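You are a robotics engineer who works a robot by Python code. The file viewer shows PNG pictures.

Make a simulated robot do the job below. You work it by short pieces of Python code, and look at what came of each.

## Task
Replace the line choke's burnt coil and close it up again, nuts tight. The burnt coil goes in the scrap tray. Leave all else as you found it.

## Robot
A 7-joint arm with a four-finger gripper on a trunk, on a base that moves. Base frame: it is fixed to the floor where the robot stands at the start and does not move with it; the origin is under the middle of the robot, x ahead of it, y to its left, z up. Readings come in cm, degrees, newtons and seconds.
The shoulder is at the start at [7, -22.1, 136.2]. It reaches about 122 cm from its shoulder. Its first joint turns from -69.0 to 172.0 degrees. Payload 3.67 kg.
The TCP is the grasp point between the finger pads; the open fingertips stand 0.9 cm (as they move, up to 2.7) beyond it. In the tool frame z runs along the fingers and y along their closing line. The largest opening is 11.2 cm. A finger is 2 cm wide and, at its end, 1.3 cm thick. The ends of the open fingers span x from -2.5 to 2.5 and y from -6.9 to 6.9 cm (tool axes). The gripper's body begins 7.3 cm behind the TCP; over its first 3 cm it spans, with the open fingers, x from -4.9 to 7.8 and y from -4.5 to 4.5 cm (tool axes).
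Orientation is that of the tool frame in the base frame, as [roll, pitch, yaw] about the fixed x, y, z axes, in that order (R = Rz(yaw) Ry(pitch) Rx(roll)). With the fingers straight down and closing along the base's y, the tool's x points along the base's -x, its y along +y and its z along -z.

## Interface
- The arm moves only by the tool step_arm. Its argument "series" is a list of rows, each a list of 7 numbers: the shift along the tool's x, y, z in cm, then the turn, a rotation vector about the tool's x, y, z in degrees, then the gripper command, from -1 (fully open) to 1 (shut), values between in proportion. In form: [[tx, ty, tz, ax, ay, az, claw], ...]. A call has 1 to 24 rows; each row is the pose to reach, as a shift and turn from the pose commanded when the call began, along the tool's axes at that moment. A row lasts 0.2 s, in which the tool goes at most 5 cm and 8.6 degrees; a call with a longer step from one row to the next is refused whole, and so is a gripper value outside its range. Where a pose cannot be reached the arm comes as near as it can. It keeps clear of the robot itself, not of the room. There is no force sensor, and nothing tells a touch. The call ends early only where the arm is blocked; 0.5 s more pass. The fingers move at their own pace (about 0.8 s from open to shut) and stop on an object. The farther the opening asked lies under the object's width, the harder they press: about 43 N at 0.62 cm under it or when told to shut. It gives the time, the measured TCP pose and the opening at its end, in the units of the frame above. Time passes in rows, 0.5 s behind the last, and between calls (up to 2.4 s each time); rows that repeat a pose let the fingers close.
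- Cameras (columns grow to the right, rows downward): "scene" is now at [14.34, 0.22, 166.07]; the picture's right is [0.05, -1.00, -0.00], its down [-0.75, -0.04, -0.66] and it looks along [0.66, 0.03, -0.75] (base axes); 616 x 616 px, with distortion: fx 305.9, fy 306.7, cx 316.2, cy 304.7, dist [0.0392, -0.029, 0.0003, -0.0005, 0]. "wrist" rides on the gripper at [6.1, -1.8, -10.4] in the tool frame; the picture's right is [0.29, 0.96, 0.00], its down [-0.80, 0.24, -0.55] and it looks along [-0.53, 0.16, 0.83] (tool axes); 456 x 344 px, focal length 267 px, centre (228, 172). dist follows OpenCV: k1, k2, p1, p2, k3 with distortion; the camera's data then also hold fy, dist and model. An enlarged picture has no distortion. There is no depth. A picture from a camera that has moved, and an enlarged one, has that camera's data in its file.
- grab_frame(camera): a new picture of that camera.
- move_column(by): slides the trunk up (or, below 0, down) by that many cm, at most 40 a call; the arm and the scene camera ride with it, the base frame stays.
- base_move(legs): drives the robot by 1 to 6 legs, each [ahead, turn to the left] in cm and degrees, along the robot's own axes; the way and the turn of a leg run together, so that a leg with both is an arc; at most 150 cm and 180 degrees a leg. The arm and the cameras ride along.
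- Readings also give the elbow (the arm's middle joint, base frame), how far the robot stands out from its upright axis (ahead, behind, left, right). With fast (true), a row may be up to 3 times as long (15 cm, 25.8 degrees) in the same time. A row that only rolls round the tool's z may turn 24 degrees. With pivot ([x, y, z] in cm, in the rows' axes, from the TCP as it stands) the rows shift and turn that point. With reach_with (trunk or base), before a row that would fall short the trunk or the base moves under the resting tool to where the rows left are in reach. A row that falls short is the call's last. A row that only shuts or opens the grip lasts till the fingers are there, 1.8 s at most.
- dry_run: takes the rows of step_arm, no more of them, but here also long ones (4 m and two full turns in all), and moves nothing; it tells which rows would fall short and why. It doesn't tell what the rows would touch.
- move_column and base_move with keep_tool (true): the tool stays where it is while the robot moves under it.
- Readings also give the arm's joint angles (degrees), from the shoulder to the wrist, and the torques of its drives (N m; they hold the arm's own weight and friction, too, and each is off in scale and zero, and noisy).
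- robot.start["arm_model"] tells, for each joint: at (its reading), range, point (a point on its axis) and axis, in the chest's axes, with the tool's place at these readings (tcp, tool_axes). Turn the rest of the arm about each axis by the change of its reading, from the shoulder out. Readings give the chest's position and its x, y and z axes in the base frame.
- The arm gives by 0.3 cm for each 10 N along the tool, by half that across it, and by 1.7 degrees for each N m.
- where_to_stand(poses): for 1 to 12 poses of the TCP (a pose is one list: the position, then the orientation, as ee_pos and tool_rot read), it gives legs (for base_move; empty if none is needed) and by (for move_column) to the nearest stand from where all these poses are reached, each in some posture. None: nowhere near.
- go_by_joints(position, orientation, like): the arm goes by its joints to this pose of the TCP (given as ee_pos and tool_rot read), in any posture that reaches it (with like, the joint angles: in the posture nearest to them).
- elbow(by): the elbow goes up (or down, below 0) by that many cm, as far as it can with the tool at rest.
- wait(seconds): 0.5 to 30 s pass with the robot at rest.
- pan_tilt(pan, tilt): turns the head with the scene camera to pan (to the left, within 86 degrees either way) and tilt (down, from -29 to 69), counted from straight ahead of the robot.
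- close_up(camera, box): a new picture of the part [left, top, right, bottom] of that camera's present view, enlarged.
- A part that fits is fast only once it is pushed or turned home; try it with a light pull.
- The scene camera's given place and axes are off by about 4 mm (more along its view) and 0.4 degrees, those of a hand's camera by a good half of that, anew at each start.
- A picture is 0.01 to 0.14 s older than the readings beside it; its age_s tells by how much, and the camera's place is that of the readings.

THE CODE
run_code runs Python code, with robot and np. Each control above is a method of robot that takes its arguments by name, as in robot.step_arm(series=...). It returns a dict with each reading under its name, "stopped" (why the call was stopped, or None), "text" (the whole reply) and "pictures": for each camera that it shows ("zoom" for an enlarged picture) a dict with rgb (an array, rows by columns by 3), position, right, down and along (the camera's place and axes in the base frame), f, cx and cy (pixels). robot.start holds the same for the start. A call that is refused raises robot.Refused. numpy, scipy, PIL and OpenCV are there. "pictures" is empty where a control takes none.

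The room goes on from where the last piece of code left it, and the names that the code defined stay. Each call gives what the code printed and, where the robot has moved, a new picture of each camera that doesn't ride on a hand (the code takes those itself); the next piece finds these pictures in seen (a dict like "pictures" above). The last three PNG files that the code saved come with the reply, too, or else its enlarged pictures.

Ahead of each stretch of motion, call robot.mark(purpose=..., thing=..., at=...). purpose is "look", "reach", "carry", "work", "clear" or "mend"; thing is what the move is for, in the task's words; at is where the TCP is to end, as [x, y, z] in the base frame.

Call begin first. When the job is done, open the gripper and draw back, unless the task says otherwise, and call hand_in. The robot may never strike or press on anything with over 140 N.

Request:
begin()

```text
The code runs in /workdir/runs/start0.
clock: 0.0
ee_pos: [49.4, -79.14, 98.25]
tool_rot: [179.9, -0.1, 179.9]
opening: 11.21
joint angles: [141.0, 45.0, -35.8, 96.6, -9.1, -27.0, -46.7]
joint torques: [29.21, -30.06, 0.97, -8.66, 0.0, -0.05, 0.22]
elbow: [31.48, -60.56, 161.66]
trunk travel left (down, up): [-81.0, 3.0]
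robot x, y, heading: [0.15, -0.26, -0.0]
stands out: [56.4, 28.0, 30.0, 86.9]
chest position: [1.11, -0.17, 136.25]
chest axes: [[1.0, 0.0, -0.0084], [0.0, 1.0, 0.0011], [0.0084, -0.0011, 1.0]]
head pan, tilt: [2.9, 48.1]
at 0 s; pictures: scene
```

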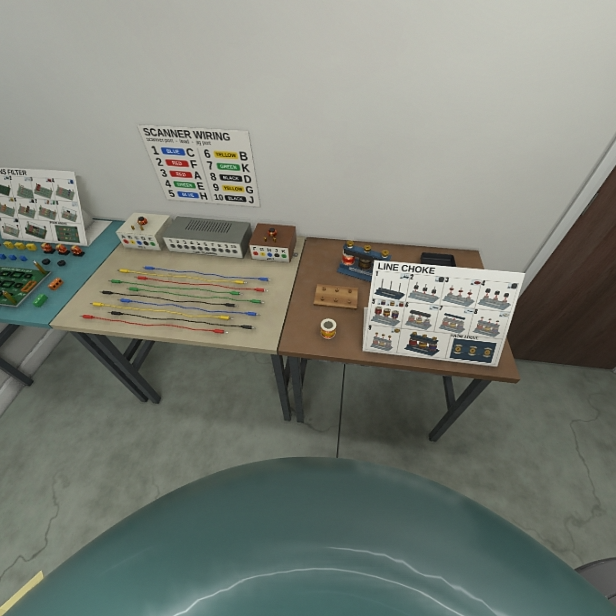

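```python
import pprint
from PIL import Image
print(robot.start.keys())
pprint.pprint({k:v for k,v in robot.start.items() if k not in('pictures',)})
print({k:v for k,v in robot.start['pictures']['scene'].items() if k!='rgb'})
def save(p,name):
    Image.fromarray(p['rgb'] if isinstance(p,dict) else p).save(name)
r=robot.close_up(camera='scene',box=[355,225,530,400]); save(r['pictures']['zoom'],'a.png')
print({k:v for k,v in r['pictures']['zoom'].items() if k!='rgb'}, r['pictures']['zoom']['rgb'].shape)
r=robot.close_up(camera='scene',box=[300,230,420,350]); save(r['pictures']['zoom'],'b.png')
r=robot.close_up(camera='scene',box=[325,225,405,305]); save(r['pictures']['zoom'],'c.png')
```

```text
dict_keys(['stopped', 'text', 'clock', 'ee_pos', 'tool_rot', 'opening', 'joint angles', 'joint torques', 'elbow', 'trunk travel left (down, up)', 'robot x, y, heading', 'stands out', 'chest position', 'chest axes', 'head pan, tilt', 'pictures', 'arm_model'])
{'arm_model': {'at': [141.03, 44.96, -35.8, 96.56, -9.07, -27.02, -46.74],
               'axis': [[0.0, -1.0, 0.0011],
                        [0.7828, -0.0007, -0.6223],
                        [0.4403, -0.706, 0.5547],
                        [0.8146, 0.5739, 0.0839],
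                        [0.3248, -0.3315, -0.8858],
                        [-0.7287, -0.6848, -0.0109],
                        [0.0154, -0.0005, -0.9999]],
               'point': [[5.86, -13.47, -0.08],
                         [5.86, -22.0, -0.07],
                         [12.73, -33.01, 8.59],
                         [30.13, -60.23, 25.75],
                         [36.88, -68.06, 13.81],
                         [47.48, -78.88, -15.1],
                         [47.57, -78.88, -20.6]],
               'range': [[-66.0, 170.0],
                         [-23.0, 147.0],
                         [-147.0, 147.0],
                         [2.0, 144.0],
                         [-164.0, 164.0],
                         [-115.0, 115.0],
                         [-172.0, 172.0]],
               'slides': [False, False, False, False, False, False, False],
               'tcp': [47.82, -78.89, -37.25],
               'tool_axes': [[-0.9999, 0.0007, -0.0154],
                             [0.0007, 1.0, -0.0004],
                             [0.0154, -0.0005, -0.9999]]},
 'chest axes': [[1.0, 0.0, -0.0084],
                [0.0, 1.0, 0.0011],
                [0.0084, -0.0011, 1.0]],
 'chest position': [1.11, -0.17, 136.25],
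 'clock': 0.0,
 'ee_pos': [49.4, -79.14, 98.25],
 'elbow': [31.48, -60.56, 161.66],
 'head pan, tilt': [2.9, 48.1],
 'joint angles': [141.0, 45.0, -35.8, 96.6, -9.1, -27.0, -46.7],
 'joint torques': [29.21, -30.06, 0.97, -8.66, 0.0, -0.05, 0.22],
 'opening': 11.21,
 'robot x, y, heading': [0.15, -0.26, -0.0],
 'stands out': [56.4, 28.0, 30.0, 86.9],
 'stopped': None,
 'text': 'clock: 0.0\n'
         'ee_pos: [49.4, -79.14, 98.25]\n'
         'tool_rot: [179.9, -0.1, 179.9]\n'
         'opening: 11.21\n'
         'joint angles: [141.0, 45.0, -35.8, 96.6, -9.1, -27.0, -46.7]\n'
         'joint torques: [29.21, -30.06, 0.97, -8.66, 0.0, -0.05, 0.22]\n'
         'elbow: [31.48, -60.56, 161.66]\n'
         'trunk travel left (down, up): [-81.0, 3.0]\n'
         'robot x, y, heading: [0.15, -0.26, -0.0]\n'
         'stands out: [56.4, 28.0, 30.0, 86.9]\n'
         'chest position: [1.11, -0.17, 136.25]\n'
         'chest axes: [[1.0, 0.0, -0.0084], [0.0, 1.0, 0.0011], [0.0084, '
         '-0.0011, 1.0]]\n'
         'head pan, tilt: [2.9, 48.1]',
 'tool_rot': [179.9, -0.1, 179.9],
 'trunk travel left (down, up)': [-81.0, 3.0]}
{'position': array([ 14.34,   0.22, 166.07]), 'right': array([ 0.051 , -0.9987, -0.0015]), 'down': array([-0.7492, -0.0372, -0.6613]), 'along': array([ 0.6604,  0.0349, -0.7501]), 'f': 305.9, 'cx': 316.2, 'cy': 304.7, 'fy': 306.7, 'dist': array([ 0.0392, -0.029 ,  0.0003, -0.0005,  0.    ]), 'model': 'radial', 'age_s': 0.029}
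{'position': array([ 14.34,   0.22, 166.07]), 'right': array([ 0.051 , -0.9987, -0.0015]), 'down': array([-0.7492, -0.0372, -0.6613]), 'along': array([ 0.6604,  0.0349, -0.7501]), 'f': 1083.1, 'cx': -134.8, 'cy': 280.8, 'age_s': 0.029} (616, 616, 3)
at 0 s; pictures: a.png, b.png, c.png
```

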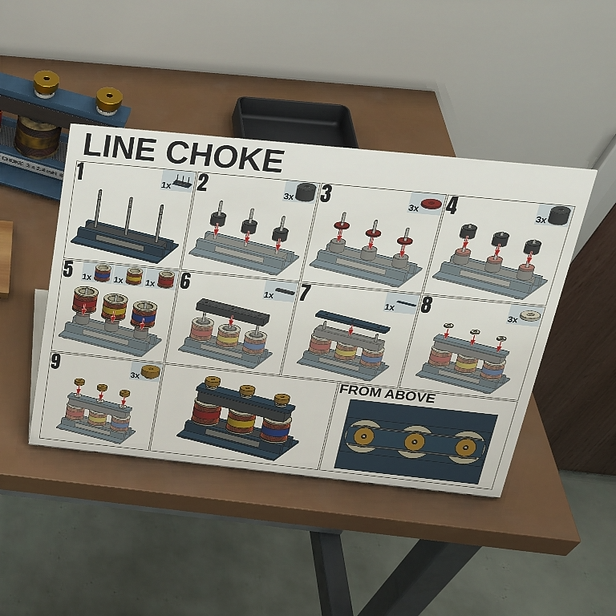

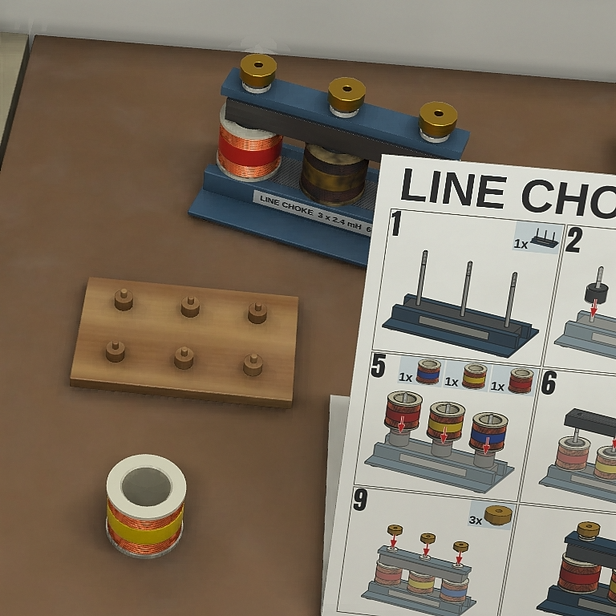

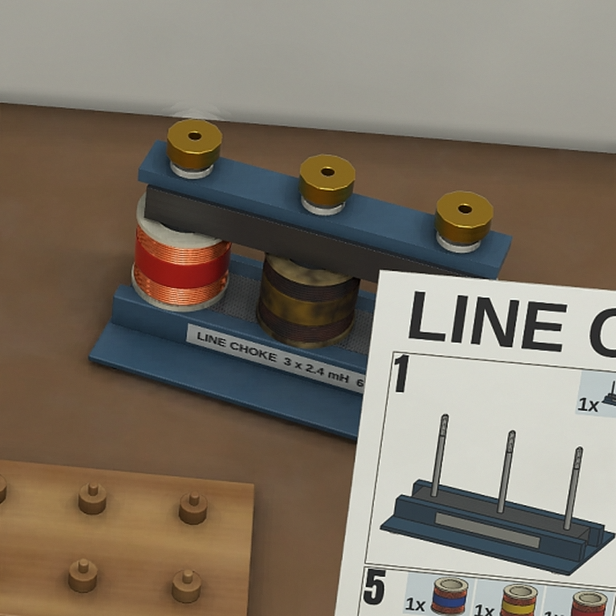

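```python
r=robot.close_up(camera='scene',box=[368,262,448,342]); save(r['pictures']['zoom'],'a.png')
r=robot.close_up(camera='scene',box=[440,265,520,345]); save(r['pictures']['zoom'],'b.png')
r=robot.close_up(camera='scene',box=[395,295,505,375]); save(r['pictures']['zoom'],'c.png')
```

```text
at 0 s; pictures: a.png, b.png, c.png
```

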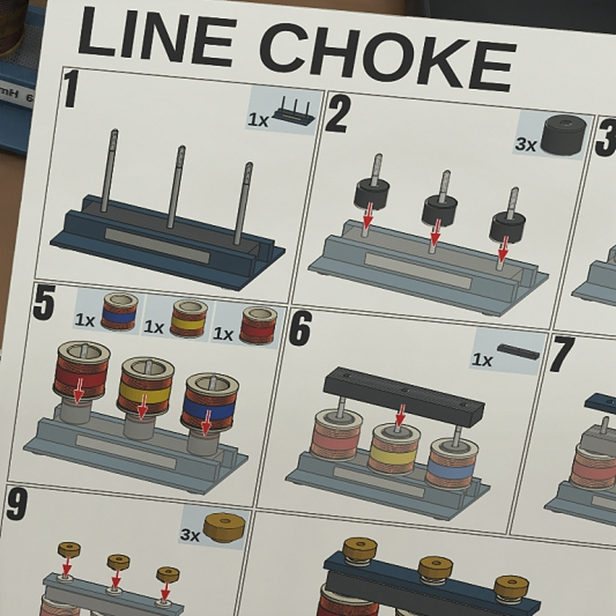

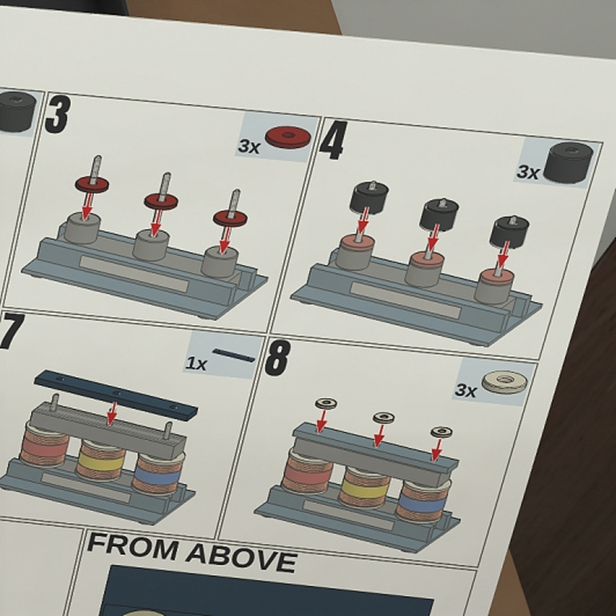

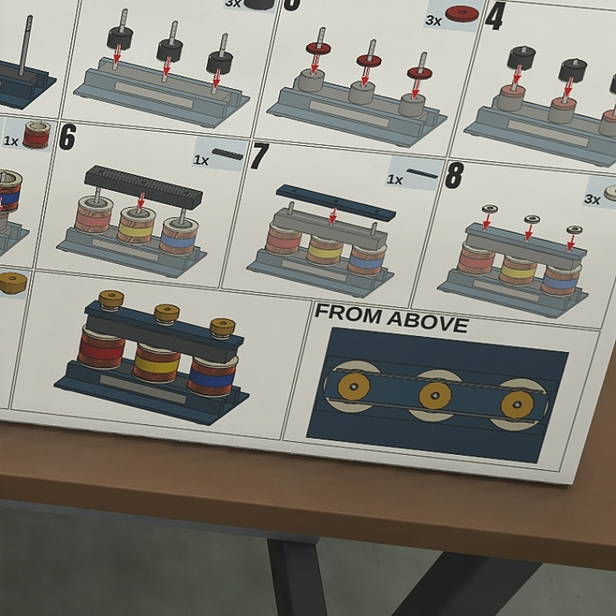

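```python
import cv2
from scipy.spatial.transform import Rotation as Rot
np.set_printoptions(precision=3,suppress=True,linewidth=160)
def ray(p,u,v):
    if 'dist' in p and p['dist'] is not None:
        K=np.array([[p['f'],0,p['cx']],[0,p.get('fy',p['f']),p['cy']],[0,0,1]])
        x,y=cv2.undistortPoints(np.array([[[u,v]]],float),K,np.array(p['dist'],float))[0,0]
    else:
        x=(u-p['cx'])/p['f']; y=(v-p['cy'])/p.get('fy',p['f'])
    d=np.array(p['along'])+x*np.array(p['right'])+y*np.array(p['down'])
    return np.array(p['position'],float),d/np.linalg.norm(d)
def onz(p,u,v,z):
    o,d=ray(p,u,v); return o+d*(z-o[2])/d[2]
S0=robot.start['pictures']['scene']
r=robot.grab_frame(camera='wrist'); W0=r['pictures']['wrist']; save(cv2.resize(W0['rgb'],None,fx=2,fy=2,interpolation=cv2.INTER_CUBIC),'a.png')
print({k:v for k,v in W0.items() if k!='rgb'})
for n,(u,v) in dict(legR=(432,440),legL=(301,421),legL2=(287,420)).items(): print(n,onz(S0,u,v,0))
for z in (70,75,80):
  print(z)
  for n,(u,v) in dict(FL=(279,349),FR=(519,378),BL=(306,237),BR=(478,250),coil=(328,334),board=(336,297),chokeFL=(336.5,271),tray=(438,262),cardBL=(363,351),cardBR=(498,366)).items(): print(n,onz(S0,u,v,z))
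r=robot.close_up(camera='scene',box=[260,220,540,500]); save(r['pictures']['zoom'],'b.png')
```

```text
{'position': array([ 43.43, -80.95, 108.65]), 'right': array([-0.287,  0.958,  0.001]), 'down': array([0.799, 0.239, 0.552]), 'along': array([ 0.529,  0.159, -0.834]), 'f': 266.8, 'cx': 228.0, 'cy': 172.0, 'age_s': 0.05}
legR [ 70.617 -56.644  -0.   ]
legL [76.707 11.878  0.   ]
legL2 [76.874 19.494 -0.   ]
70
FL [76.415 17.357 70.   ]
FR [ 69.083 -66.344  70.   ]
BL [145.3    12.352  70.   ]
BR [138.568 -72.887  70.   ]
coil [84.13  -0.626 70.   ]
board [103.72   -3.552  70.   ]
chokeFL [120.122  -3.646  70.   ]
tray [128.67  -51.598  70.   ]
cardBL [ 77.102 -13.712  70.   ]
cardBR [ 73.425 -60.808  70.   ]
75
FL [73.184 16.465 75.   ]
FR [ 66.234 -62.879  75.   ]
BL [138.484  11.72   75.   ]
BR [132.103 -69.082  75.   ]
coil [80.498 -0.582 75.   ]
board [99.068 -3.356 75.   ]
chokeFL [114.616  -3.445  75.   ]
tray [122.72  -48.901  75.   ]
cardBL [ 73.836 -12.987  75.   ]
cardBR [ 70.35  -57.632  75.   ]
80
FL [69.953 15.573 80.   ]
FR [ 63.385 -59.415  80.   ]
BL [131.668  11.089  80.   ]
BR [125.637 -65.277  80.   ]
coil [76.866 -0.538 80.   ]
board [94.416 -3.16  80.   ]
chokeFL [109.111  -3.243  80.   ]
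tray [116.77  -46.204  80.   ]
cardBL [ 70.569 -12.262  80.   ]
cardBR [ 67.275 -54.456  80.   ]
at 0 s; pictures: a.png, b.png
```

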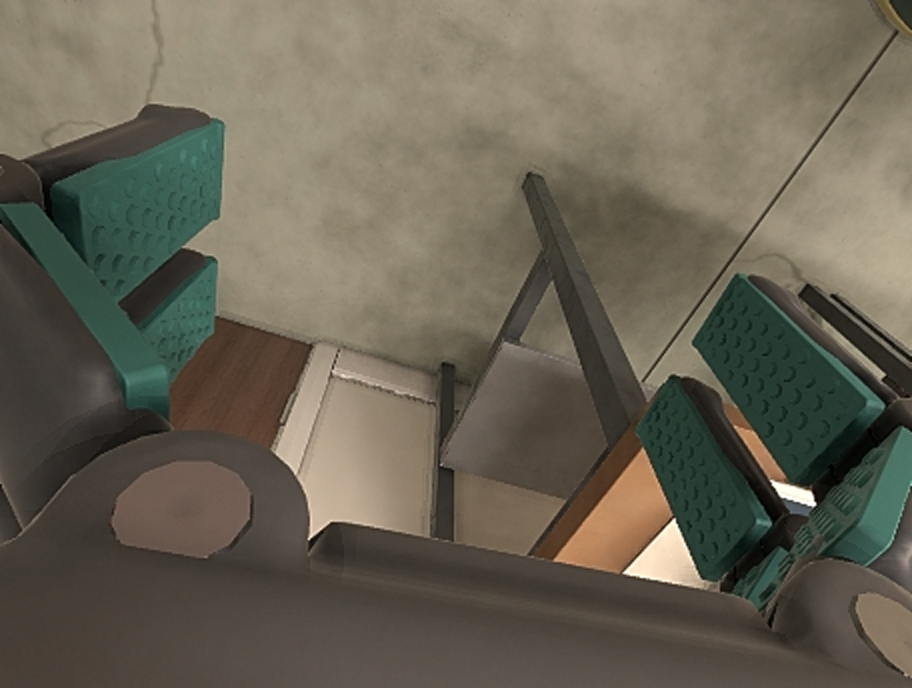

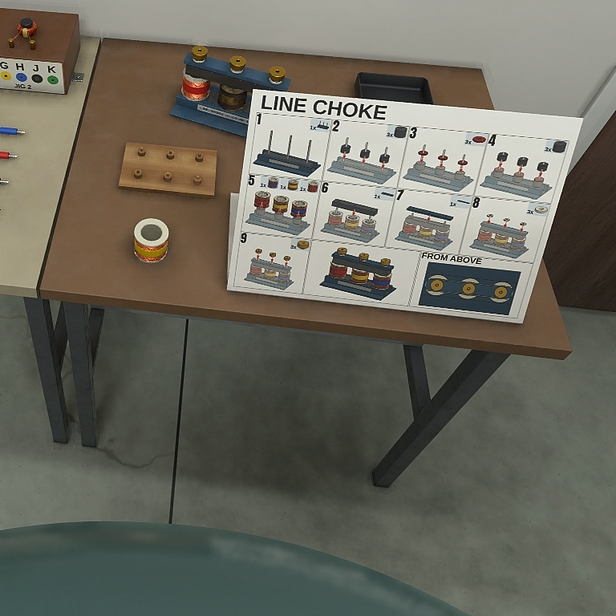

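```python
Z0={}
for n,b in dict(choke=[320,215,423,318],board=[285,260,388,363],tray=[400,215,503,318],cardR=[450,255,553,358],cardB=[440,300,543,403],left=[255,270,358,373]).items():
    Z0[n]=robot.close_up(camera='scene',box=b)['pictures']['zoom']
poses=[[117,-8,88,180,0,180],[113,-24,88,180,0,180],[122,-49,84,180,0,180],[80,0,79,180,0,180],[99,-3,78,180,0,180],[115,-16,100,180,0,90],[125,-20,78,180,0,90]]
print(robot.where_to_stand(poses=poses)['text'])
save(Z0['choke'],'a.png');save(Z0['board'],'b.png');save(Z0['tray'],'c.png')
```

```text
legs: [[45.0, 0.0]]
by: 0.0
at 0 s; pictures: scene, a.png, b.png, c.png
```

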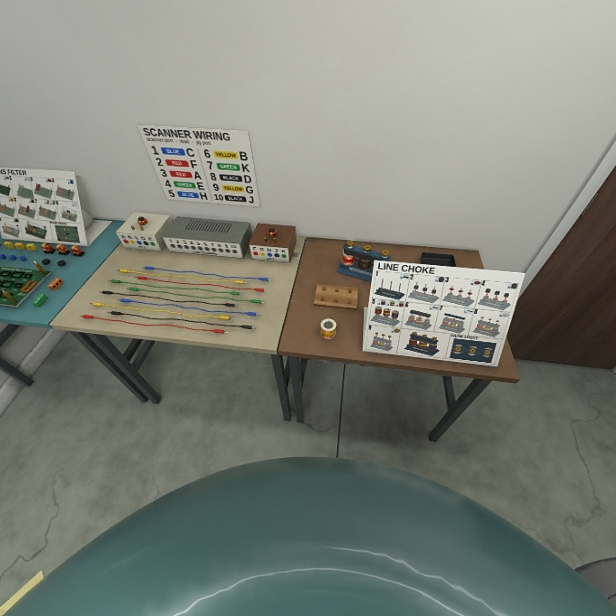

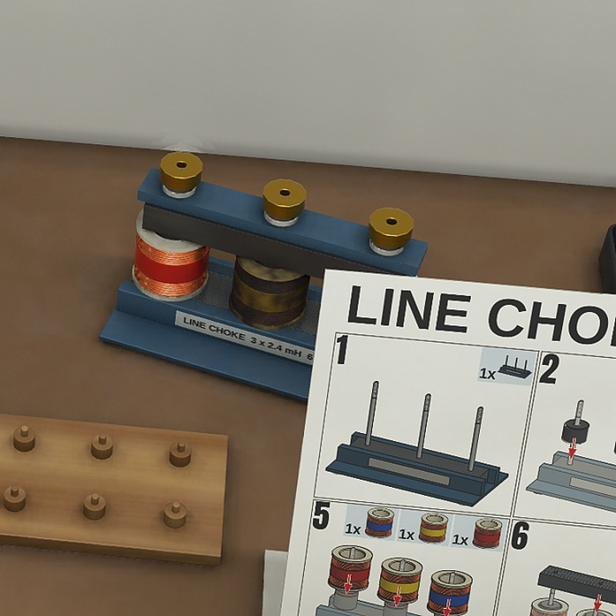

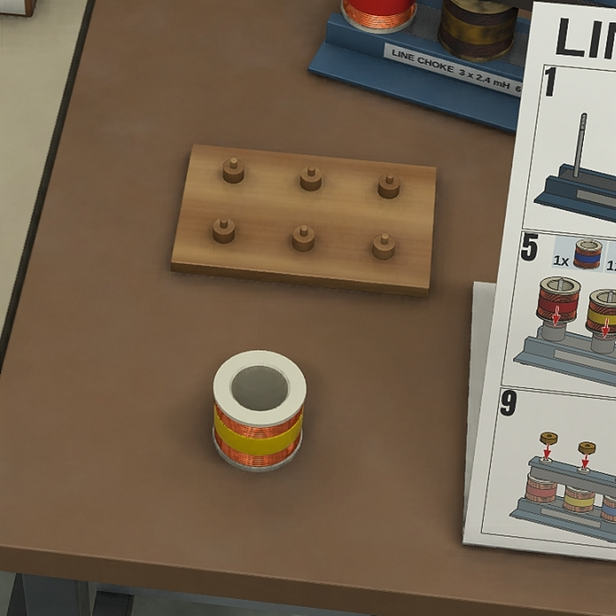

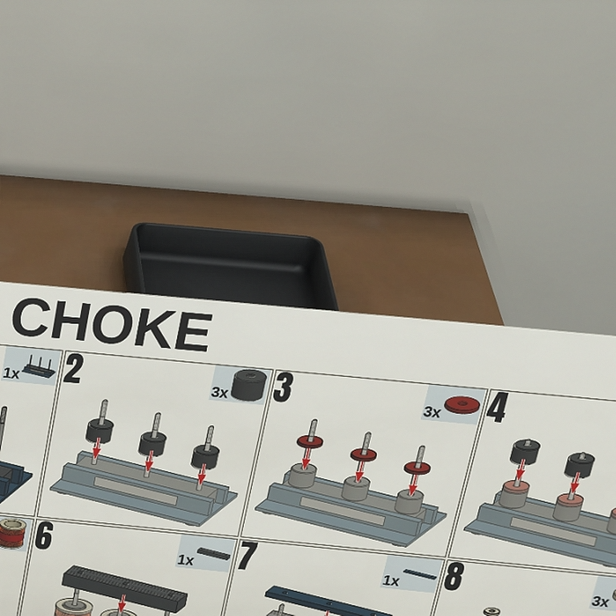

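```python
robot.mark(purpose='reach',thing='line choke',at=[88.4,-79.1,98.3])
r=robot.base_move(legs=[[39,0]]); print(r['text'])
r=robot.pan_tilt(pan=-10,tilt=57); print(r['text'])
```

```text
clock: 3.2
ee_pos: [88.96, -79.19, 98.21]
tool_rot: [179.8, -0.1, 179.9]
opening: 11.21
joint angles: [140.2, 43.8, -35.2, 96.9, -8.8, -27.0, -45.8]
joint torques: [30.5, -30.28, 0.83, -8.66, 0.11, -0.02, 0.25]
elbow: [72.05, -59.48, 162.22]
trunk travel left (down, up): [-81.0, 3.0]
robot x, y, heading: [39.55, -0.03, 0.0]
stands out: [56.3, 28.0, 30.0, 87.0]
chest position: [39.56, -1.15, 136.28]
chest axes: [[1.0, 0.0007, 0.0001], [-0.0007, 1.0, 0.0089], [-0.0001, -0.0089, 1.0]]
head pan, tilt: [2.9, 48.1]
clock: 4.3
ee_pos: [89.04, -79.29, 98.06]
tool_rot: [179.6, 0.0, -180.0]
opening: 11.21
joint angles: [139.9, 44.4, -34.9, 96.0, -8.9, -27.5, -46.1]
joint torques: [30.57, -29.95, 0.71, -8.96, 0.09, -0.07, 0.21]
elbow: [72.03, -60.01, 161.64]
trunk travel left (down, up): [-81.0, 3.0]
robot x, y, heading: [39.54, -0.03, 0.0]
stands out: [56.3, 28.0, 30.0, 87.1]
chest position: [39.56, -0.79, 136.29]
chest axes: [[1.0, 0.0007, -0.0003], [-0.0007, 1.0, 0.0055], [0.0003, -0.0055, 1.0]]
head pan, tilt: [-10.0, 56.9]
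at 4 s; pictures: scene
```

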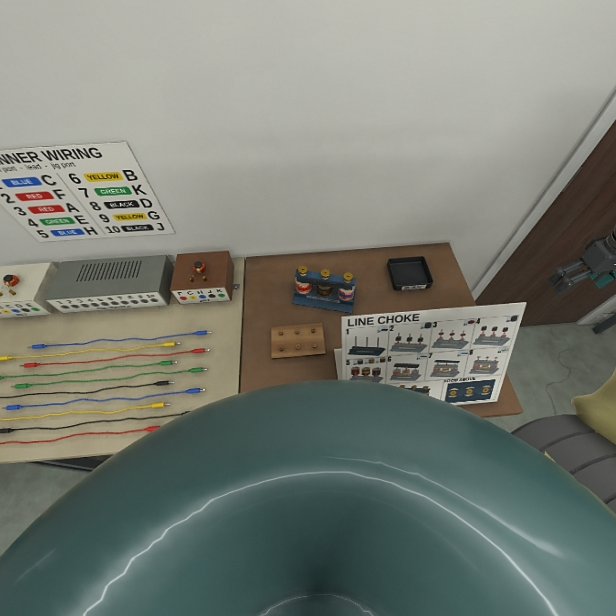

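```python
Z1={}
for n,b in dict(choke=[275,240,378,343],board=[255,290,358,393],tray=[365,225,468,328],cardR=[440,280,543,383],ch2=[288,255,362,329]).items():
    Z1[n]=robot.close_up(camera='scene',box=b)['pictures']['zoom']
    print(n,{k:v for k,v in Z1[n].items() if k!='rgb'})
save(Z1['ch2'],'a.png');save(Z1['board'],'b.png');save(Z1['tray'],'c.png')
print({k:v for k,v in seen['scene'].items() if k!='rgb'})
```

```text
choke {'position': array([ 51.57,  -2.1 , 164.92]), 'right': array([-0.172, -0.985, -0.005]), 'down': array([-0.825,  0.147, -0.545]), 'along': array([ 0.538, -0.09 , -0.838]), 'f': 1831.2, 'cx': 246.2, 'cy': 386.5, 'age_s': 0.033}
board {'position': array([ 51.57,  -2.1 , 164.92]), 'right': array([-0.172, -0.985, -0.005]), 'down': array([-0.825,  0.147, -0.545]), 'along': array([ 0.538, -0.09 , -0.838]), 'f': 1831.2, 'cx': 365.9, 'cy': 89.3, 'age_s': 0.033}
tray {'position': array([ 51.57,  -2.1 , 164.92]), 'right': array([-0.172, -0.985, -0.005]), 'down': array([-0.825,  0.147, -0.545]), 'along': array([ 0.538, -0.09 , -0.838]), 'f': 1839.2, 'cx': -291.7, 'cy': 476.3, 'age_s': 0.033}
cardR {'position': array([ 51.57,  -2.1 , 164.92]), 'right': array([-0.172, -0.985, -0.005]), 'down': array([-0.825,  0.147, -0.545]), 'along': array([ 0.538, -0.09 , -0.838]), 'f': 1845.6, 'cx': -739.4, 'cy': 148.1, 'age_s': 0.033}
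ch2 {'position': array([ 51.57,  -2.1 , 164.92]), 'right': array([-0.172, -0.985, -0.005]), 'down': array([-0.825,  0.147, -0.545]), 'along': array([ 0.538, -0.09 , -0.838]), 'f': 2548.1, 'cx': 234.4, 'cy': 413.5, 'age_s': 0.033}
{'position': array([ 51.57,  -2.1 , 164.92]), 'right': array([-0.172, -0.985, -0.005]), 'down': array([-0.825,  0.147, -0.545]), 'along': array([ 0.538, -0.09 , -0.838]), 'f': 305.9, 'cx': 316.2, 'cy': 304.7, 'fy': 306.7, 'dist': array([ 0.039, -0.029,  0.   , -0.001,  0.   ]), 'model': 'radial', 'age_s': 0.033}
at 4 s; pictures: a.png, b.png, c.png
```

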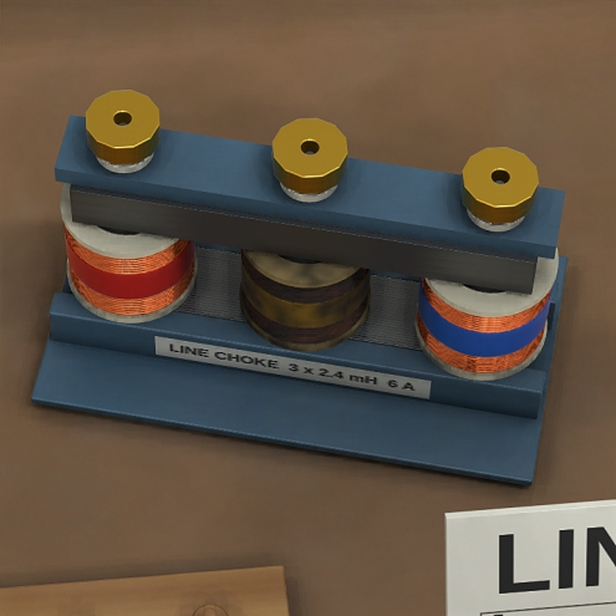

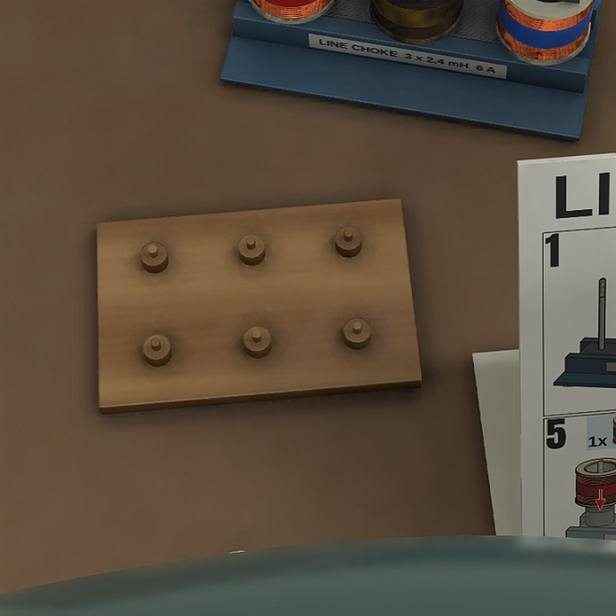

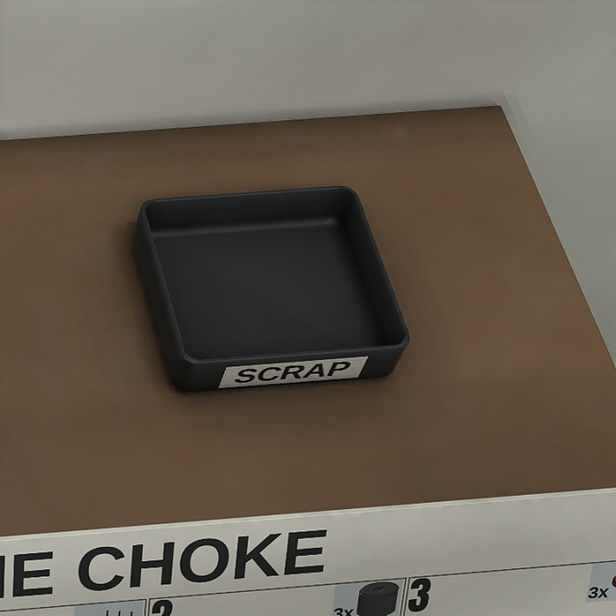

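```python
def tri(obs):
    A=np.zeros((3,3));b=np.zeros(3);R=[]
    for p,u,v in obs:
        o,d=ray(p,u,v);M=np.eye(3)-np.outer(d,d);A+=M;b+=M@o;R.append((o,M))
    X=np.linalg.solve(A,b)
    return X,np.array([np.linalg.norm(M@(X-o)) for o,M in R])
def proj(p,X):
    d=np.array(X,float)-p['position'];z=d@p['along']
    return np.array([p['cx']+p['f']*(d@p['right'])/z,p['cy']+p.get('fy',p['f'])*(d@p['down'])/z])
T={}
for n,a,b in [('nut1',(181,165),(122,118.5)),('nut2',(285,192.5),(310,147.5)),('nut3',(391.5,221.5),(500,176.5)),('baseFL',(100,341),(32,401)),('barFL',(138,194),(55,172)),('barBR',(427,242),(564,191)),('barBL',(153,168),(71,116)),('cardTL',(325,269),(445,514)),('yokeFLb',(142,227),(72,221))]:
    T[n]=tri([(Z0['choke'],*a),(Z1['ch2'],*b)]);print(n,*T[n])
for n,a,b in [('pegB1',(233.5,160),(152,249)),('pegB2',(311,169),(250,241)),('pegB3',(389.5,177),(348,233)),('pegF1',(223.5,221),(155,342)),('pegF2',(303.5,229),(256.5,334)),('pegF3',(384,237),(356.5,325.5)),('bBL',(193,145),(97,224)),('bBR',(436.5,167),(400,199)),('bFL',(171,263),(99.5,407)),('bFR',(430,288),(421,381)),('cardfoot',(473,282),(472,353))]:
    T[n]=tri([(Z0['board'],*a),(Z1['board'],*b)]);print(n,*T[n])
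for n,a,b in [('trayBL',(135,225),(144,203)),('trayBR',(320,238),(352,188)),('tableBR',(468,213),(500,105))]:
    T[n]=tri([(Z0['tray'],*a),(Z1['tray'],*b)]);print(n,*T[n])
```

```text
nut1 [110.796  -7.896  93.293] [0.046 0.046]
nut2 [108.226 -14.368  93.345] [0.022 0.022]
nut3 [105.839 -20.833  93.203] [0.008 0.008]
baseFL [107.457  -3.295  80.876] [0.021 0.021]
barFL [110.595  -5.276  91.021] [0.04 0.04]
barBR [106.068 -23.391  91.489] [0.035 0.035]
barBL [112.683  -6.217  91.559] [0.018 0.018]
cardTL [ 84.577 -13.204 107.072] [0.004 0.004]
yokeFLb [109.868  -5.675  88.894] [0.046 0.046]
pegB1 [96.286  1.491 83.452] [0.065 0.065]
pegB2 [96.04  -3.432 83.142] [0.061 0.061]
pegB3 [95.671 -8.394 83.051] [0.062 0.062]
pegF1 [91.366  1.931 83.039] [0.069 0.069]
pegF2 [90.897 -3.019 83.089] [0.075 0.075]
pegF3 [90.497 -7.941 83.069] [0.062 0.062]
bBL [99.121  4.2   81.845] [0.064 0.064]
bBR [ 97.726 -11.503  82.025] [0.028 0.028]
bFL [89.155  5.069 81.437] [0.07 0.07]
bFR [ 87.584 -10.702  81.82 ] [0.003 0.003]
cardfoot [ 89.043 -13.545  80.859] [0.052 0.052]
trayBL [117.515 -38.747  84.14 ] [0.065 0.065]
trayBR [116.259 -50.917  84.465] [0.05 0.05]
tableBR [123.881 -64.478  81.085] [0.026 0.026]
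at 4 s; pictures: none, as the robot has not moved
```

```python
def RM(rpy): return Rot.from_euler('xyz',rpy,degrees=True).as_matrix()
def pose(r): return np.array(r['ee_pos'],float),RM(r['tool_rot'])
P0,R0=pose(robot.start)
camT=dict(position=R0.T@(W0['position']-P0),right=R0.T@W0['right'],down=R0.T@W0['down'],along=R0.T@W0['along'],f=W0['f'],cx=228.,cy=172.)
print(camT)
def onplane(p,u,v,ax,val):
    o,d=ray(p,u,v); return o+d*(val-o[ax])/d[ax]
for u,v,y in [(222,122,-5.6),(220,215,-5.6),(215,260,-5.6),(213,325,-5.6),(742,276,5.6),(693,345,5.6),(675,378,5.6),(637,430,5.6),(78,195,-5.6),(880,400,5.6),(815,480,5.6),(770,520,5.6),(715,580,5.6)]:
    print((u,v),onplane(camT,u/2,v/2,1,y))
g=robot.grab_frame(camera='wrist'); print(g.keys()); print(g['text'])
save(robot.close_up(camera='wrist',box=[0,40,150,210])['pictures']['zoom'],'a.png')
save(robot.close_up(camera='wrist',box=[300,120,456,310])['pictures']['zoom'],'b.png')
save(robot.close_up(camera='scene',box=[530,220,616,306])['pictures']['zoom'],'c.png')
```

```text
{'position': array([  5.985,  -1.802, -10.393]), 'right': array([0.289, 0.957, 0.001]), 'down': array([-0.797,  0.241, -0.553]), 'along': array([-0.53 ,  0.159,  0.833]), 'f': 266.8, 'cx': 228.0, 'cy': 172.0}
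(222, 122) [ 2.57  -5.6    0.774]
(220, 215) [ 0.517 -5.6    0.968]
(215, 260) [-0.535 -5.6    0.814]
(213, 325) [-2.428 -5.6    0.929]
(742, 276) [2.825 5.6   0.044]
(693, 345) [0.876 5.6   0.149]
(675, 378) [-0.051  5.6    0.025]
(637, 430) [-1.96   5.6    0.151]
(78, 195) [ 2.671 -5.6   -4.007]
(880, 400) [ 2.974  5.6   -4.315]
(815, 480) [ 1.368  5.6   -4.461]
(770, 520) [ 0.231  5.6   -4.381]
(715, 580) [-1.544  5.6   -4.424]
dict_keys(['stopped', 'text', 'taken', 'pictures'])
taken
at 4 s; pictures: a.png, b.png, c.png
```

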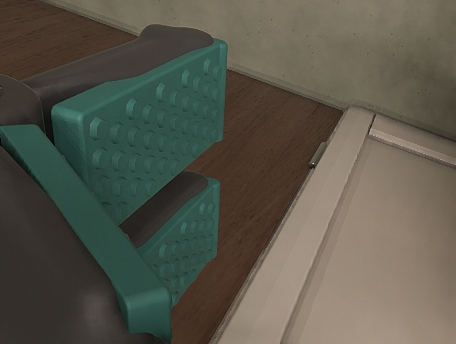

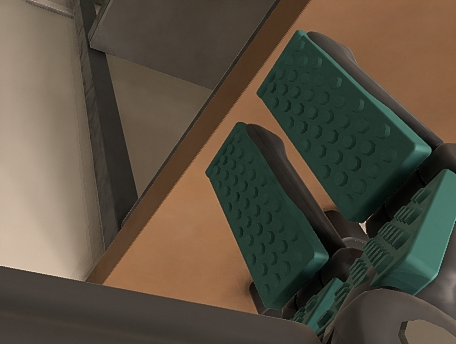

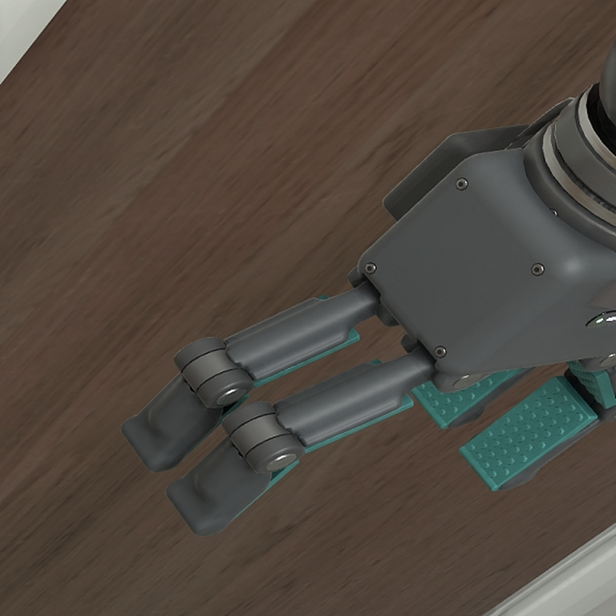

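```python
from scipy.spatial.transform import Slerp
from scipy.optimize import least_squares
AM=robot.start['arm_model']
def fk(q,chestp,chestA):
    Rm=np.eye(3);t=np.zeros(3);pts=[]
    for i in range(7):
        a=np.array(AM['axis'][i]);a=a/np.linalg.norm(a);p=np.array(AM['point'][i])
        pts.append(Rm@p+t)
        Ri=Rot.from_rotvec(a*np.radians(q[i]-AM['at'][i])).as_matrix()
        t=Rm@(p-Ri@p)+t;Rm=Rm@Ri
    A=np.array(chestA).T
    return A@(Rm@np.array(AM['tcp'])+t)+chestp, A@Rm@np.array(AM['tool_axes']).T,[A@p+chestp for p in pts]
last=r if 'ee_pos' in r else None
print(fk(last['joint angles'],np.array(last['chest position']),last['chest axes'])[:2])
def Rdown(yaw): return RM([180,0,yaw])
def claw(w): return float(np.clip(1-2*w/11.2,-1,1))
class St: pass
C=St(); C.p=np.array([88.95,-79.2,98.2]); C.R=RM([179.9,0,179.9]); C.g=-1.0
def rows_of(L,p=None,R=None):
    p=C.p if p is None else p; R=C.R if R is None else R
    return [[*map(float,R.T@(np.array(pp)-p)),*map(float,Rot.from_matrix(R.T@RR).as_rotvec(degrees=True)),float(g)] for pp,RR,g in L]
for yaw in (180,90,0,-90):
    d=robot.dry_run(series=rows_of([((105,-60,112),Rdown(180),0),((105.8,-20.8,102),Rdown(yaw if yaw else 1),0)]))
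    print(yaw,d['text'],d.keys())
```

```text
(array([ 88.178, -79.191,  98.503]), array([[-1.   , -0.   ,  0.007],
       [-0.   ,  1.   ,  0.004],
       [-0.007,  0.004, -1.   ]]))
180 every row is in reach dict_keys(['stopped', 'text', 'every row is in reach', 'pictures'])
90 every row is in reach dict_keys(['stopped', 'text', 'every row is in reach', 'pictures'])
0 every row is in reach dict_keys(['stopped', 'text', 'every row is in reach', 'pictures'])
-90 every row is in reach dict_keys(['stopped', 'text', 'every row is in reach', 'pictures'])
at 4 s; pictures: scene
```

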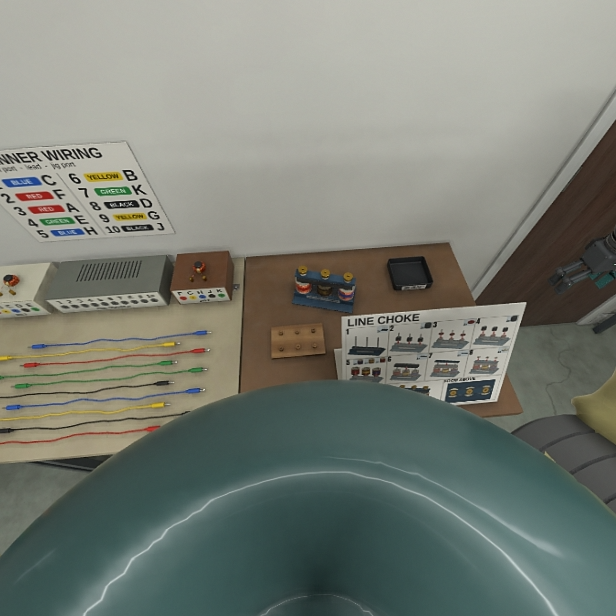

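```python
def ik_path(q,L,cp,cA):
    q=np.array(q,float)
    for p,R in L:
        for it in range(8):
            P,RR,_=fk(q,cp,cA)
            e=np.r_[np.array(p)-P,Rot.from_matrix(R@RR.T).as_rotvec()*30]
            J=np.zeros((6,7))
            for i in range(7):
                q2=q.copy();q2[i]+=0.01;P2,R2,_=fk(q2,cp,cA)
                J[:,i]=np.r_[P2-P,Rot.from_matrix(R2@RR.T).as_rotvec()*30]/0.01
            q+=np.linalg.pinv(J)@e
    return q
cp=np.array(last['chest position']);cA=last['chest axes']
def lin(a,b,n): return [np.array(a)+(np.array(b)-np.array(a))*t for t in np.linspace(0,1,n+1)[1:]]
q=last['joint angles']
q=ik_path(q,[(p,Rdown(180)) for p in lin([88,-79,98],[104,-60,112],6)+lin([104,-60,112],[105,-20.8,100],10)],cp,cA);print(q,fk(q,cp,cA)[2][3])
for tgt in ([110,-8,93],[96,1.5,84],[90.5,-3,84],[95.7,-8.4,84],[76.5,-0.5,84],[111,-45,84]):
    q2=ik_path(q,[(p,Rdown(180)) for p in lin([105,-20.8,100],tgt,10)],cp,cA);print(tgt,q2,fk(q2,cp,cA)[2][3],fk(q2,cp,cA)[2][5])
```

```text
[129.858  -4.84   -1.387 113.246  13.219 -17.485  -9.798] [ 87.303 -18.595 166.868]
[110, -8, 93] [120.776 -15.904   2.167 100.756  17.695 -20.32   -1.838] [ 90.043  -8.475 158.959] [110.005  -8.003 115.153]
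[96, 1.5, 84] [115.854 -24.977   9.596 109.768  23.907  -4.44    2.766] [ 89.037  -0.325 153.753] [ 96.005   1.497 106.153]
[90.5, -3, 84] [115.531 -19.963  11.02  118.365  22.849   4.263  -0.101] [ 90.71   -4.425 154.273] [ 90.505  -3.003 106.153]
[95.7, -8.4, 84] [114.624 -14.486   6.542 114.625  19.445   0.333  -3.542] [ 92.467  -9.424 154.175] [ 95.704  -8.403 106.153]
[76.5, -0.5, 84] [113.534 -22.988  19.324 130.603  26.817  20.243   3.161] [ 90.124  -1.405 152.319] [ 76.505  -0.503 106.153]
[111, -45, 84] [110.341  16.264  -8.116  90.882   5.159 -19.062 -22.866] [ 93.257 -37.876 150.334] [111.003 -45.002 106.153]
at 4 s; pictures: none, as the robot has not moved
```

```python
from scipy.interpolate import CubicSpline, PchipInterpolator
C.yaw=179.9
LOG=[]
def prof(n,ramp=0.3):
    t=np.linspace(0,1,2001); v=np.minimum(1,np.minimum(t,1-t)/ramp); v=np.sin(v*np.pi/2)+0.02
    s=np.cumsum(v); s=(s-s[0])/(s[-1]-s[0]); return np.interp(np.linspace(0,1,n+1),t,s)
def send(L,yaw=None,quiet=False):
    r=robot.step_arm(series=rows_of(L))
    C.p=np.array(L[-1][0],float);C.R=L[-1][1];C.g=L[-1][2]
    if yaw is not None: C.yaw=yaw
    C.r=r; P,R=pose(r); C.P,C.RM=P,R
    LOG.append((C.p.copy(),C.R.copy(),r))
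    if not quiet or r['stopped']:
        print('t',r['clock'],'stop',r['stopped'],'P',P,'P-C',P-C.p,'dR',Rot.from_matrix(R@C.R.T).as_rotvec(degrees=True),'open',r['opening'],'\n   q',r['joint angles'],'tq',r['joint torques'])
    if r['stopped']: raise RuntimeError(r['text'])
    return r
def plan(pts,yaw=None,w=None,vmax=4.0,amax=8.0,nmin=3,gspan=(0,1),yspan=(0,1),ramp=0.3):
    pts=np.array([C.p]+[np.array(p,float) for p in pts]); y0=C.yaw; y1=y0 if yaw is None else yaw
    g0=C.g; g1=g0 if w is None else claw(w)
    d=np.r_[0,np.cumsum(np.maximum(np.linalg.norm(np.diff(pts,axis=0),axis=1),1e-6)**0.6)];d/=d[-1]
    f=PchipInterpolator(d,pts)
    sp=lambda s,ab: np.clip((s-ab[0])/(ab[1]-ab[0]),0,1)
    for n in range(nmin,200):
        s=prof(n,ramp);P=f(s);Y=y0+(y1-y0)*sp(s,yspan)
        if np.linalg.norm(np.diff(P,axis=0),axis=1).max()<=vmax and np.abs(np.diff(Y)).max()<=amax: break
    G=g0+(g1-g0)*sp(s,gspan)
    return [(P[i],Rdown(Y[i]),G[i]) for i in range(1,n+1)],Y[1:]
def go(pts,**k):
    quiet=k.pop('quiet',False)
    L,Y=plan(pts,**k)
    m=int(np.ceil(len(L)/24));idx=np.array_split(np.arange(len(L)),m)
    for I in idx: r=send([L[i] for i in I],Y[I[-1]],quiet)
    return r
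PICS={}
def shot(name,boxes=()):
    p=robot.grab_frame(camera='wrist')['pictures']['wrist']; p['P'],p['R']=C.P.copy(),C.RM.copy();p['open']=C.r['opening']; PICS[name]=p
    return p
def zoom(name,box,cam='wrist'):
    p=robot.close_up(camera=cam,box=[int(round(b)) for b in box])['pictures']['zoom']; p['P'],p['R']=C.P.copy(),C.RM.copy();p['open']=C.r['opening'];p['box']=box; PICS[name]=p
    return p
def up(p,k=2): return cv2.resize(p['rgb'],None,fx=k,fy=k,interpolation=cv2.INTER_CUBIC)
robot.mark(purpose='reach',thing='right nut',at=[105.8,-20.8,94.5])
go([(99,-68,106),(104,-45,109),(105,-22,105)],yaw=110,w=5.0,vmax=4.6)
p=shot('A'); save(up(p),'a.png'); print({k:v for k,v in p.items() if k!='rgb'})
```

```text
t 8.8 stop None P [104.93 -21.74 104.84] P-C [-0.07  0.26 -0.16] dR [ 0.154  0.162 -0.2  ] open 5.07 
   q [134.8, -13.9, -9.6, 116.3, 42.0, -25.4, 34.1] tq [43.48, 5.08, -5.15, -6.24, -0.04, -0.05, 0.19]
{'position': array([101.14, -16.72, 115.29]), 'right': array([0.803, 0.596, 0.   ]), 'down': array([ 0.498, -0.671,  0.548]), 'along': array([ 0.327, -0.44 , -0.836]), 'f': 266.8, 'cx': 228.0, 'cy': 172.0, 'age_s': 0.038, 'P': array([104.93, -21.74, 104.84]), 'R': array([[-0.339,  0.941, -0.003],
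       [ 0.941,  0.339,  0.003],
       [ 0.003, -0.002, -1.   ]]), 'open': 5.07}
at 9 s; pictures: scene, a.png
```

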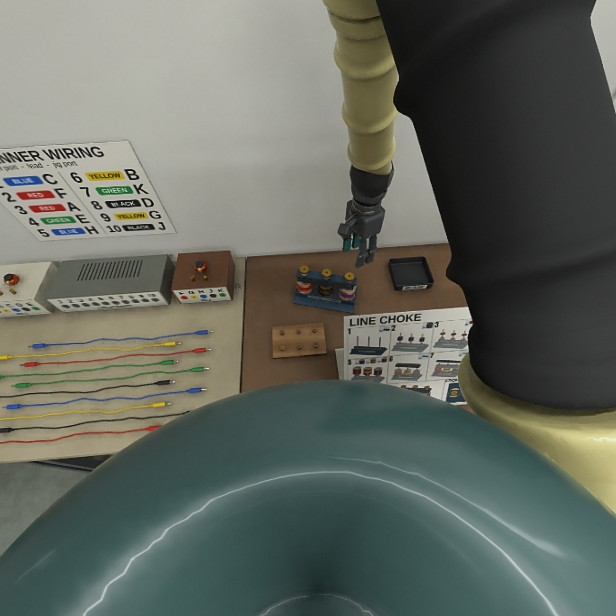

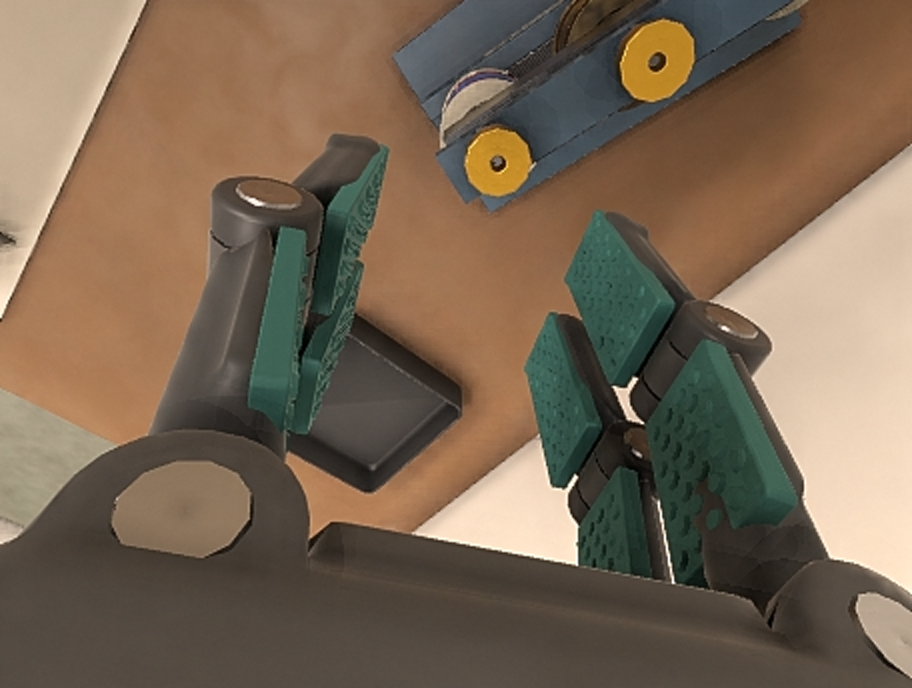

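```python
p=PICS['A']; print(p['R'].T@(p['position']-p['P']), p['R'].T@p['right'],p['R'].T@p['down'],p['R'].T@p['along'])
z=zoom('A_n',[220,0,372,115]); save(z,'a.png'); print({k:v for k,v in z.items() if k!='rgb'},z['rgb'].shape)
print(z['R'].T@(z['position']-z['P']))
z=zoom('A_n3',[205,50,293,116]); save(z,'b.png')
z=zoom('A_s',[315,205,418,308],'scene'); save(z,'c.png');print({k:v for k,v in z.items() if k!='rgb'})
zoom('A_n2',[285,0,373,66]);zoom('A_fl',[140,55,240,155]);zoom('A_fr',[245,95,345,195]);
```

```text
[  6.043  -1.884 -10.426] [ 0.289  0.957 -0.001] [-0.799  0.241 -0.552] [-0.528  0.16   0.834]
{'position': array([101.14, -16.72, 115.29]), 'right': array([0.803, 0.596, 0.   ]), 'down': array([ 0.498, -0.671,  0.548]), 'along': array([ 0.327, -0.44 , -0.836]), 'f': 797.9, 'cx': 24.6, 'cy': 514.5, 'age_s': 0.038, 'P': array([104.93, -21.74, 104.84]), 'R': array([[-0.339,  0.941, -0.003],
       [ 0.941,  0.339,  0.003],
       [ 0.003, -0.002, -1.   ]]), 'open': 5.07, 'box': [220, 0, 372, 115]} (344, 456, 3)
[  6.043  -1.884 -10.426]
{'position': array([ 51.55,  -1.29, 164.92]), 'right': array([-0.172, -0.985, -0.001]), 'down': array([-0.825,  0.145, -0.546]), 'along': array([ 0.538, -0.094, -0.838]), 'f': 1836.0, 'cx': 6.9, 'cy': 595.4, 'age_s': 0.017, 'P': array([104.93, -21.74, 104.84]), 'R': array([[-0.339,  0.941, -0.003],
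       [ 0.941,  0.339,  0.003],
       [ 0.003, -0.002, -1.   ]]), 'open': 5.07, 'box': [315, 205, 418, 308]}
at 9 s; pictures: a.png, b.png, c.png
```

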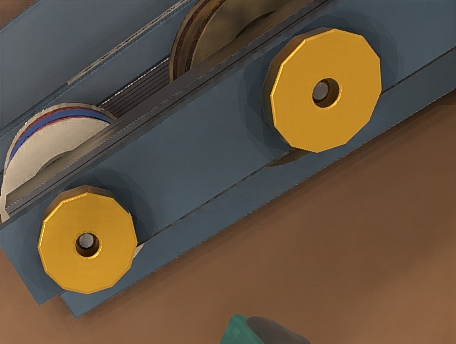

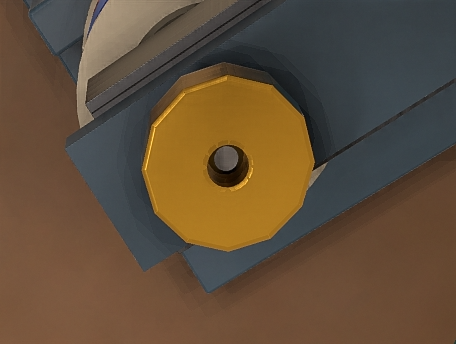

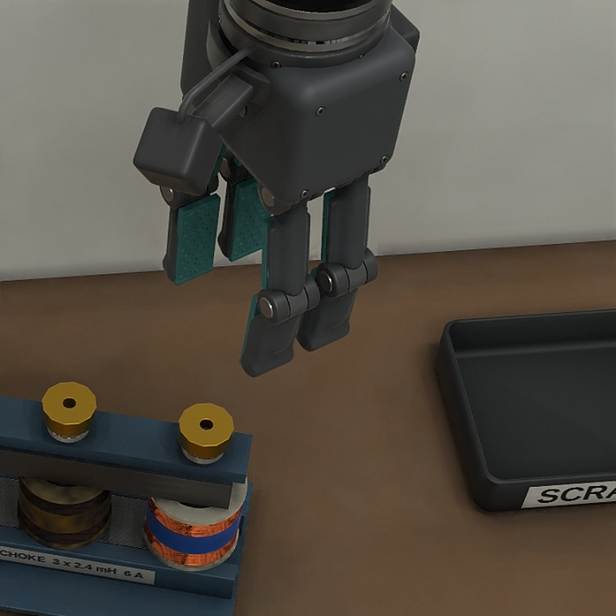

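```python
print(onz(PICS['A_n3'],229,166,93.2),onz(PICS['A_n'],88,244,93.2),onz(PICS['A_n'],327,92,93.2))
print(tri([(PICS['A_n3'],229,166),(PICS['A_s'],206,424.5),(Z0['choke'],391.5,221.5)]))
print(tri([(PICS['A_n'],327,92),(PICS['A_s'],69,403),(Z0['choke'],285,192.5)]))
def big(p,k=2): return cv2.resize(p['rgb'],None,fx=k,fy=k,interpolation=cv2.INTER_CUBIC)
save(big(PICS['A_fl']),'a.png');save(big(PICS['A_fr']),'b.png');save(big(PICS['A_n2']),'c.png')
for n in ('A_fl','A_fr','A_n2'): print(PICS[n]['rgb'].shape,PICS[n]['f'],PICS[n]['cx'],PICS[n]['cy'])
```

```text
[105.945 -20.305  93.2  ] [105.932 -20.288  93.2  ] [108.342 -13.948  93.2  ]
(array([105.916, -20.654,  93.132]), array([0.338, 0.152, 0.187]))
(array([108.144, -14.204,  93.506]), array([0.233, 0.095, 0.144]))
(344, 456, 3) 917.6 358.7 402.5
(344, 456, 3) 917.6 -2.5 264.9
(344, 456, 3) 1382.3 -295.4 891.3
at 9 s; pictures: a.png, b.png, c.png
```

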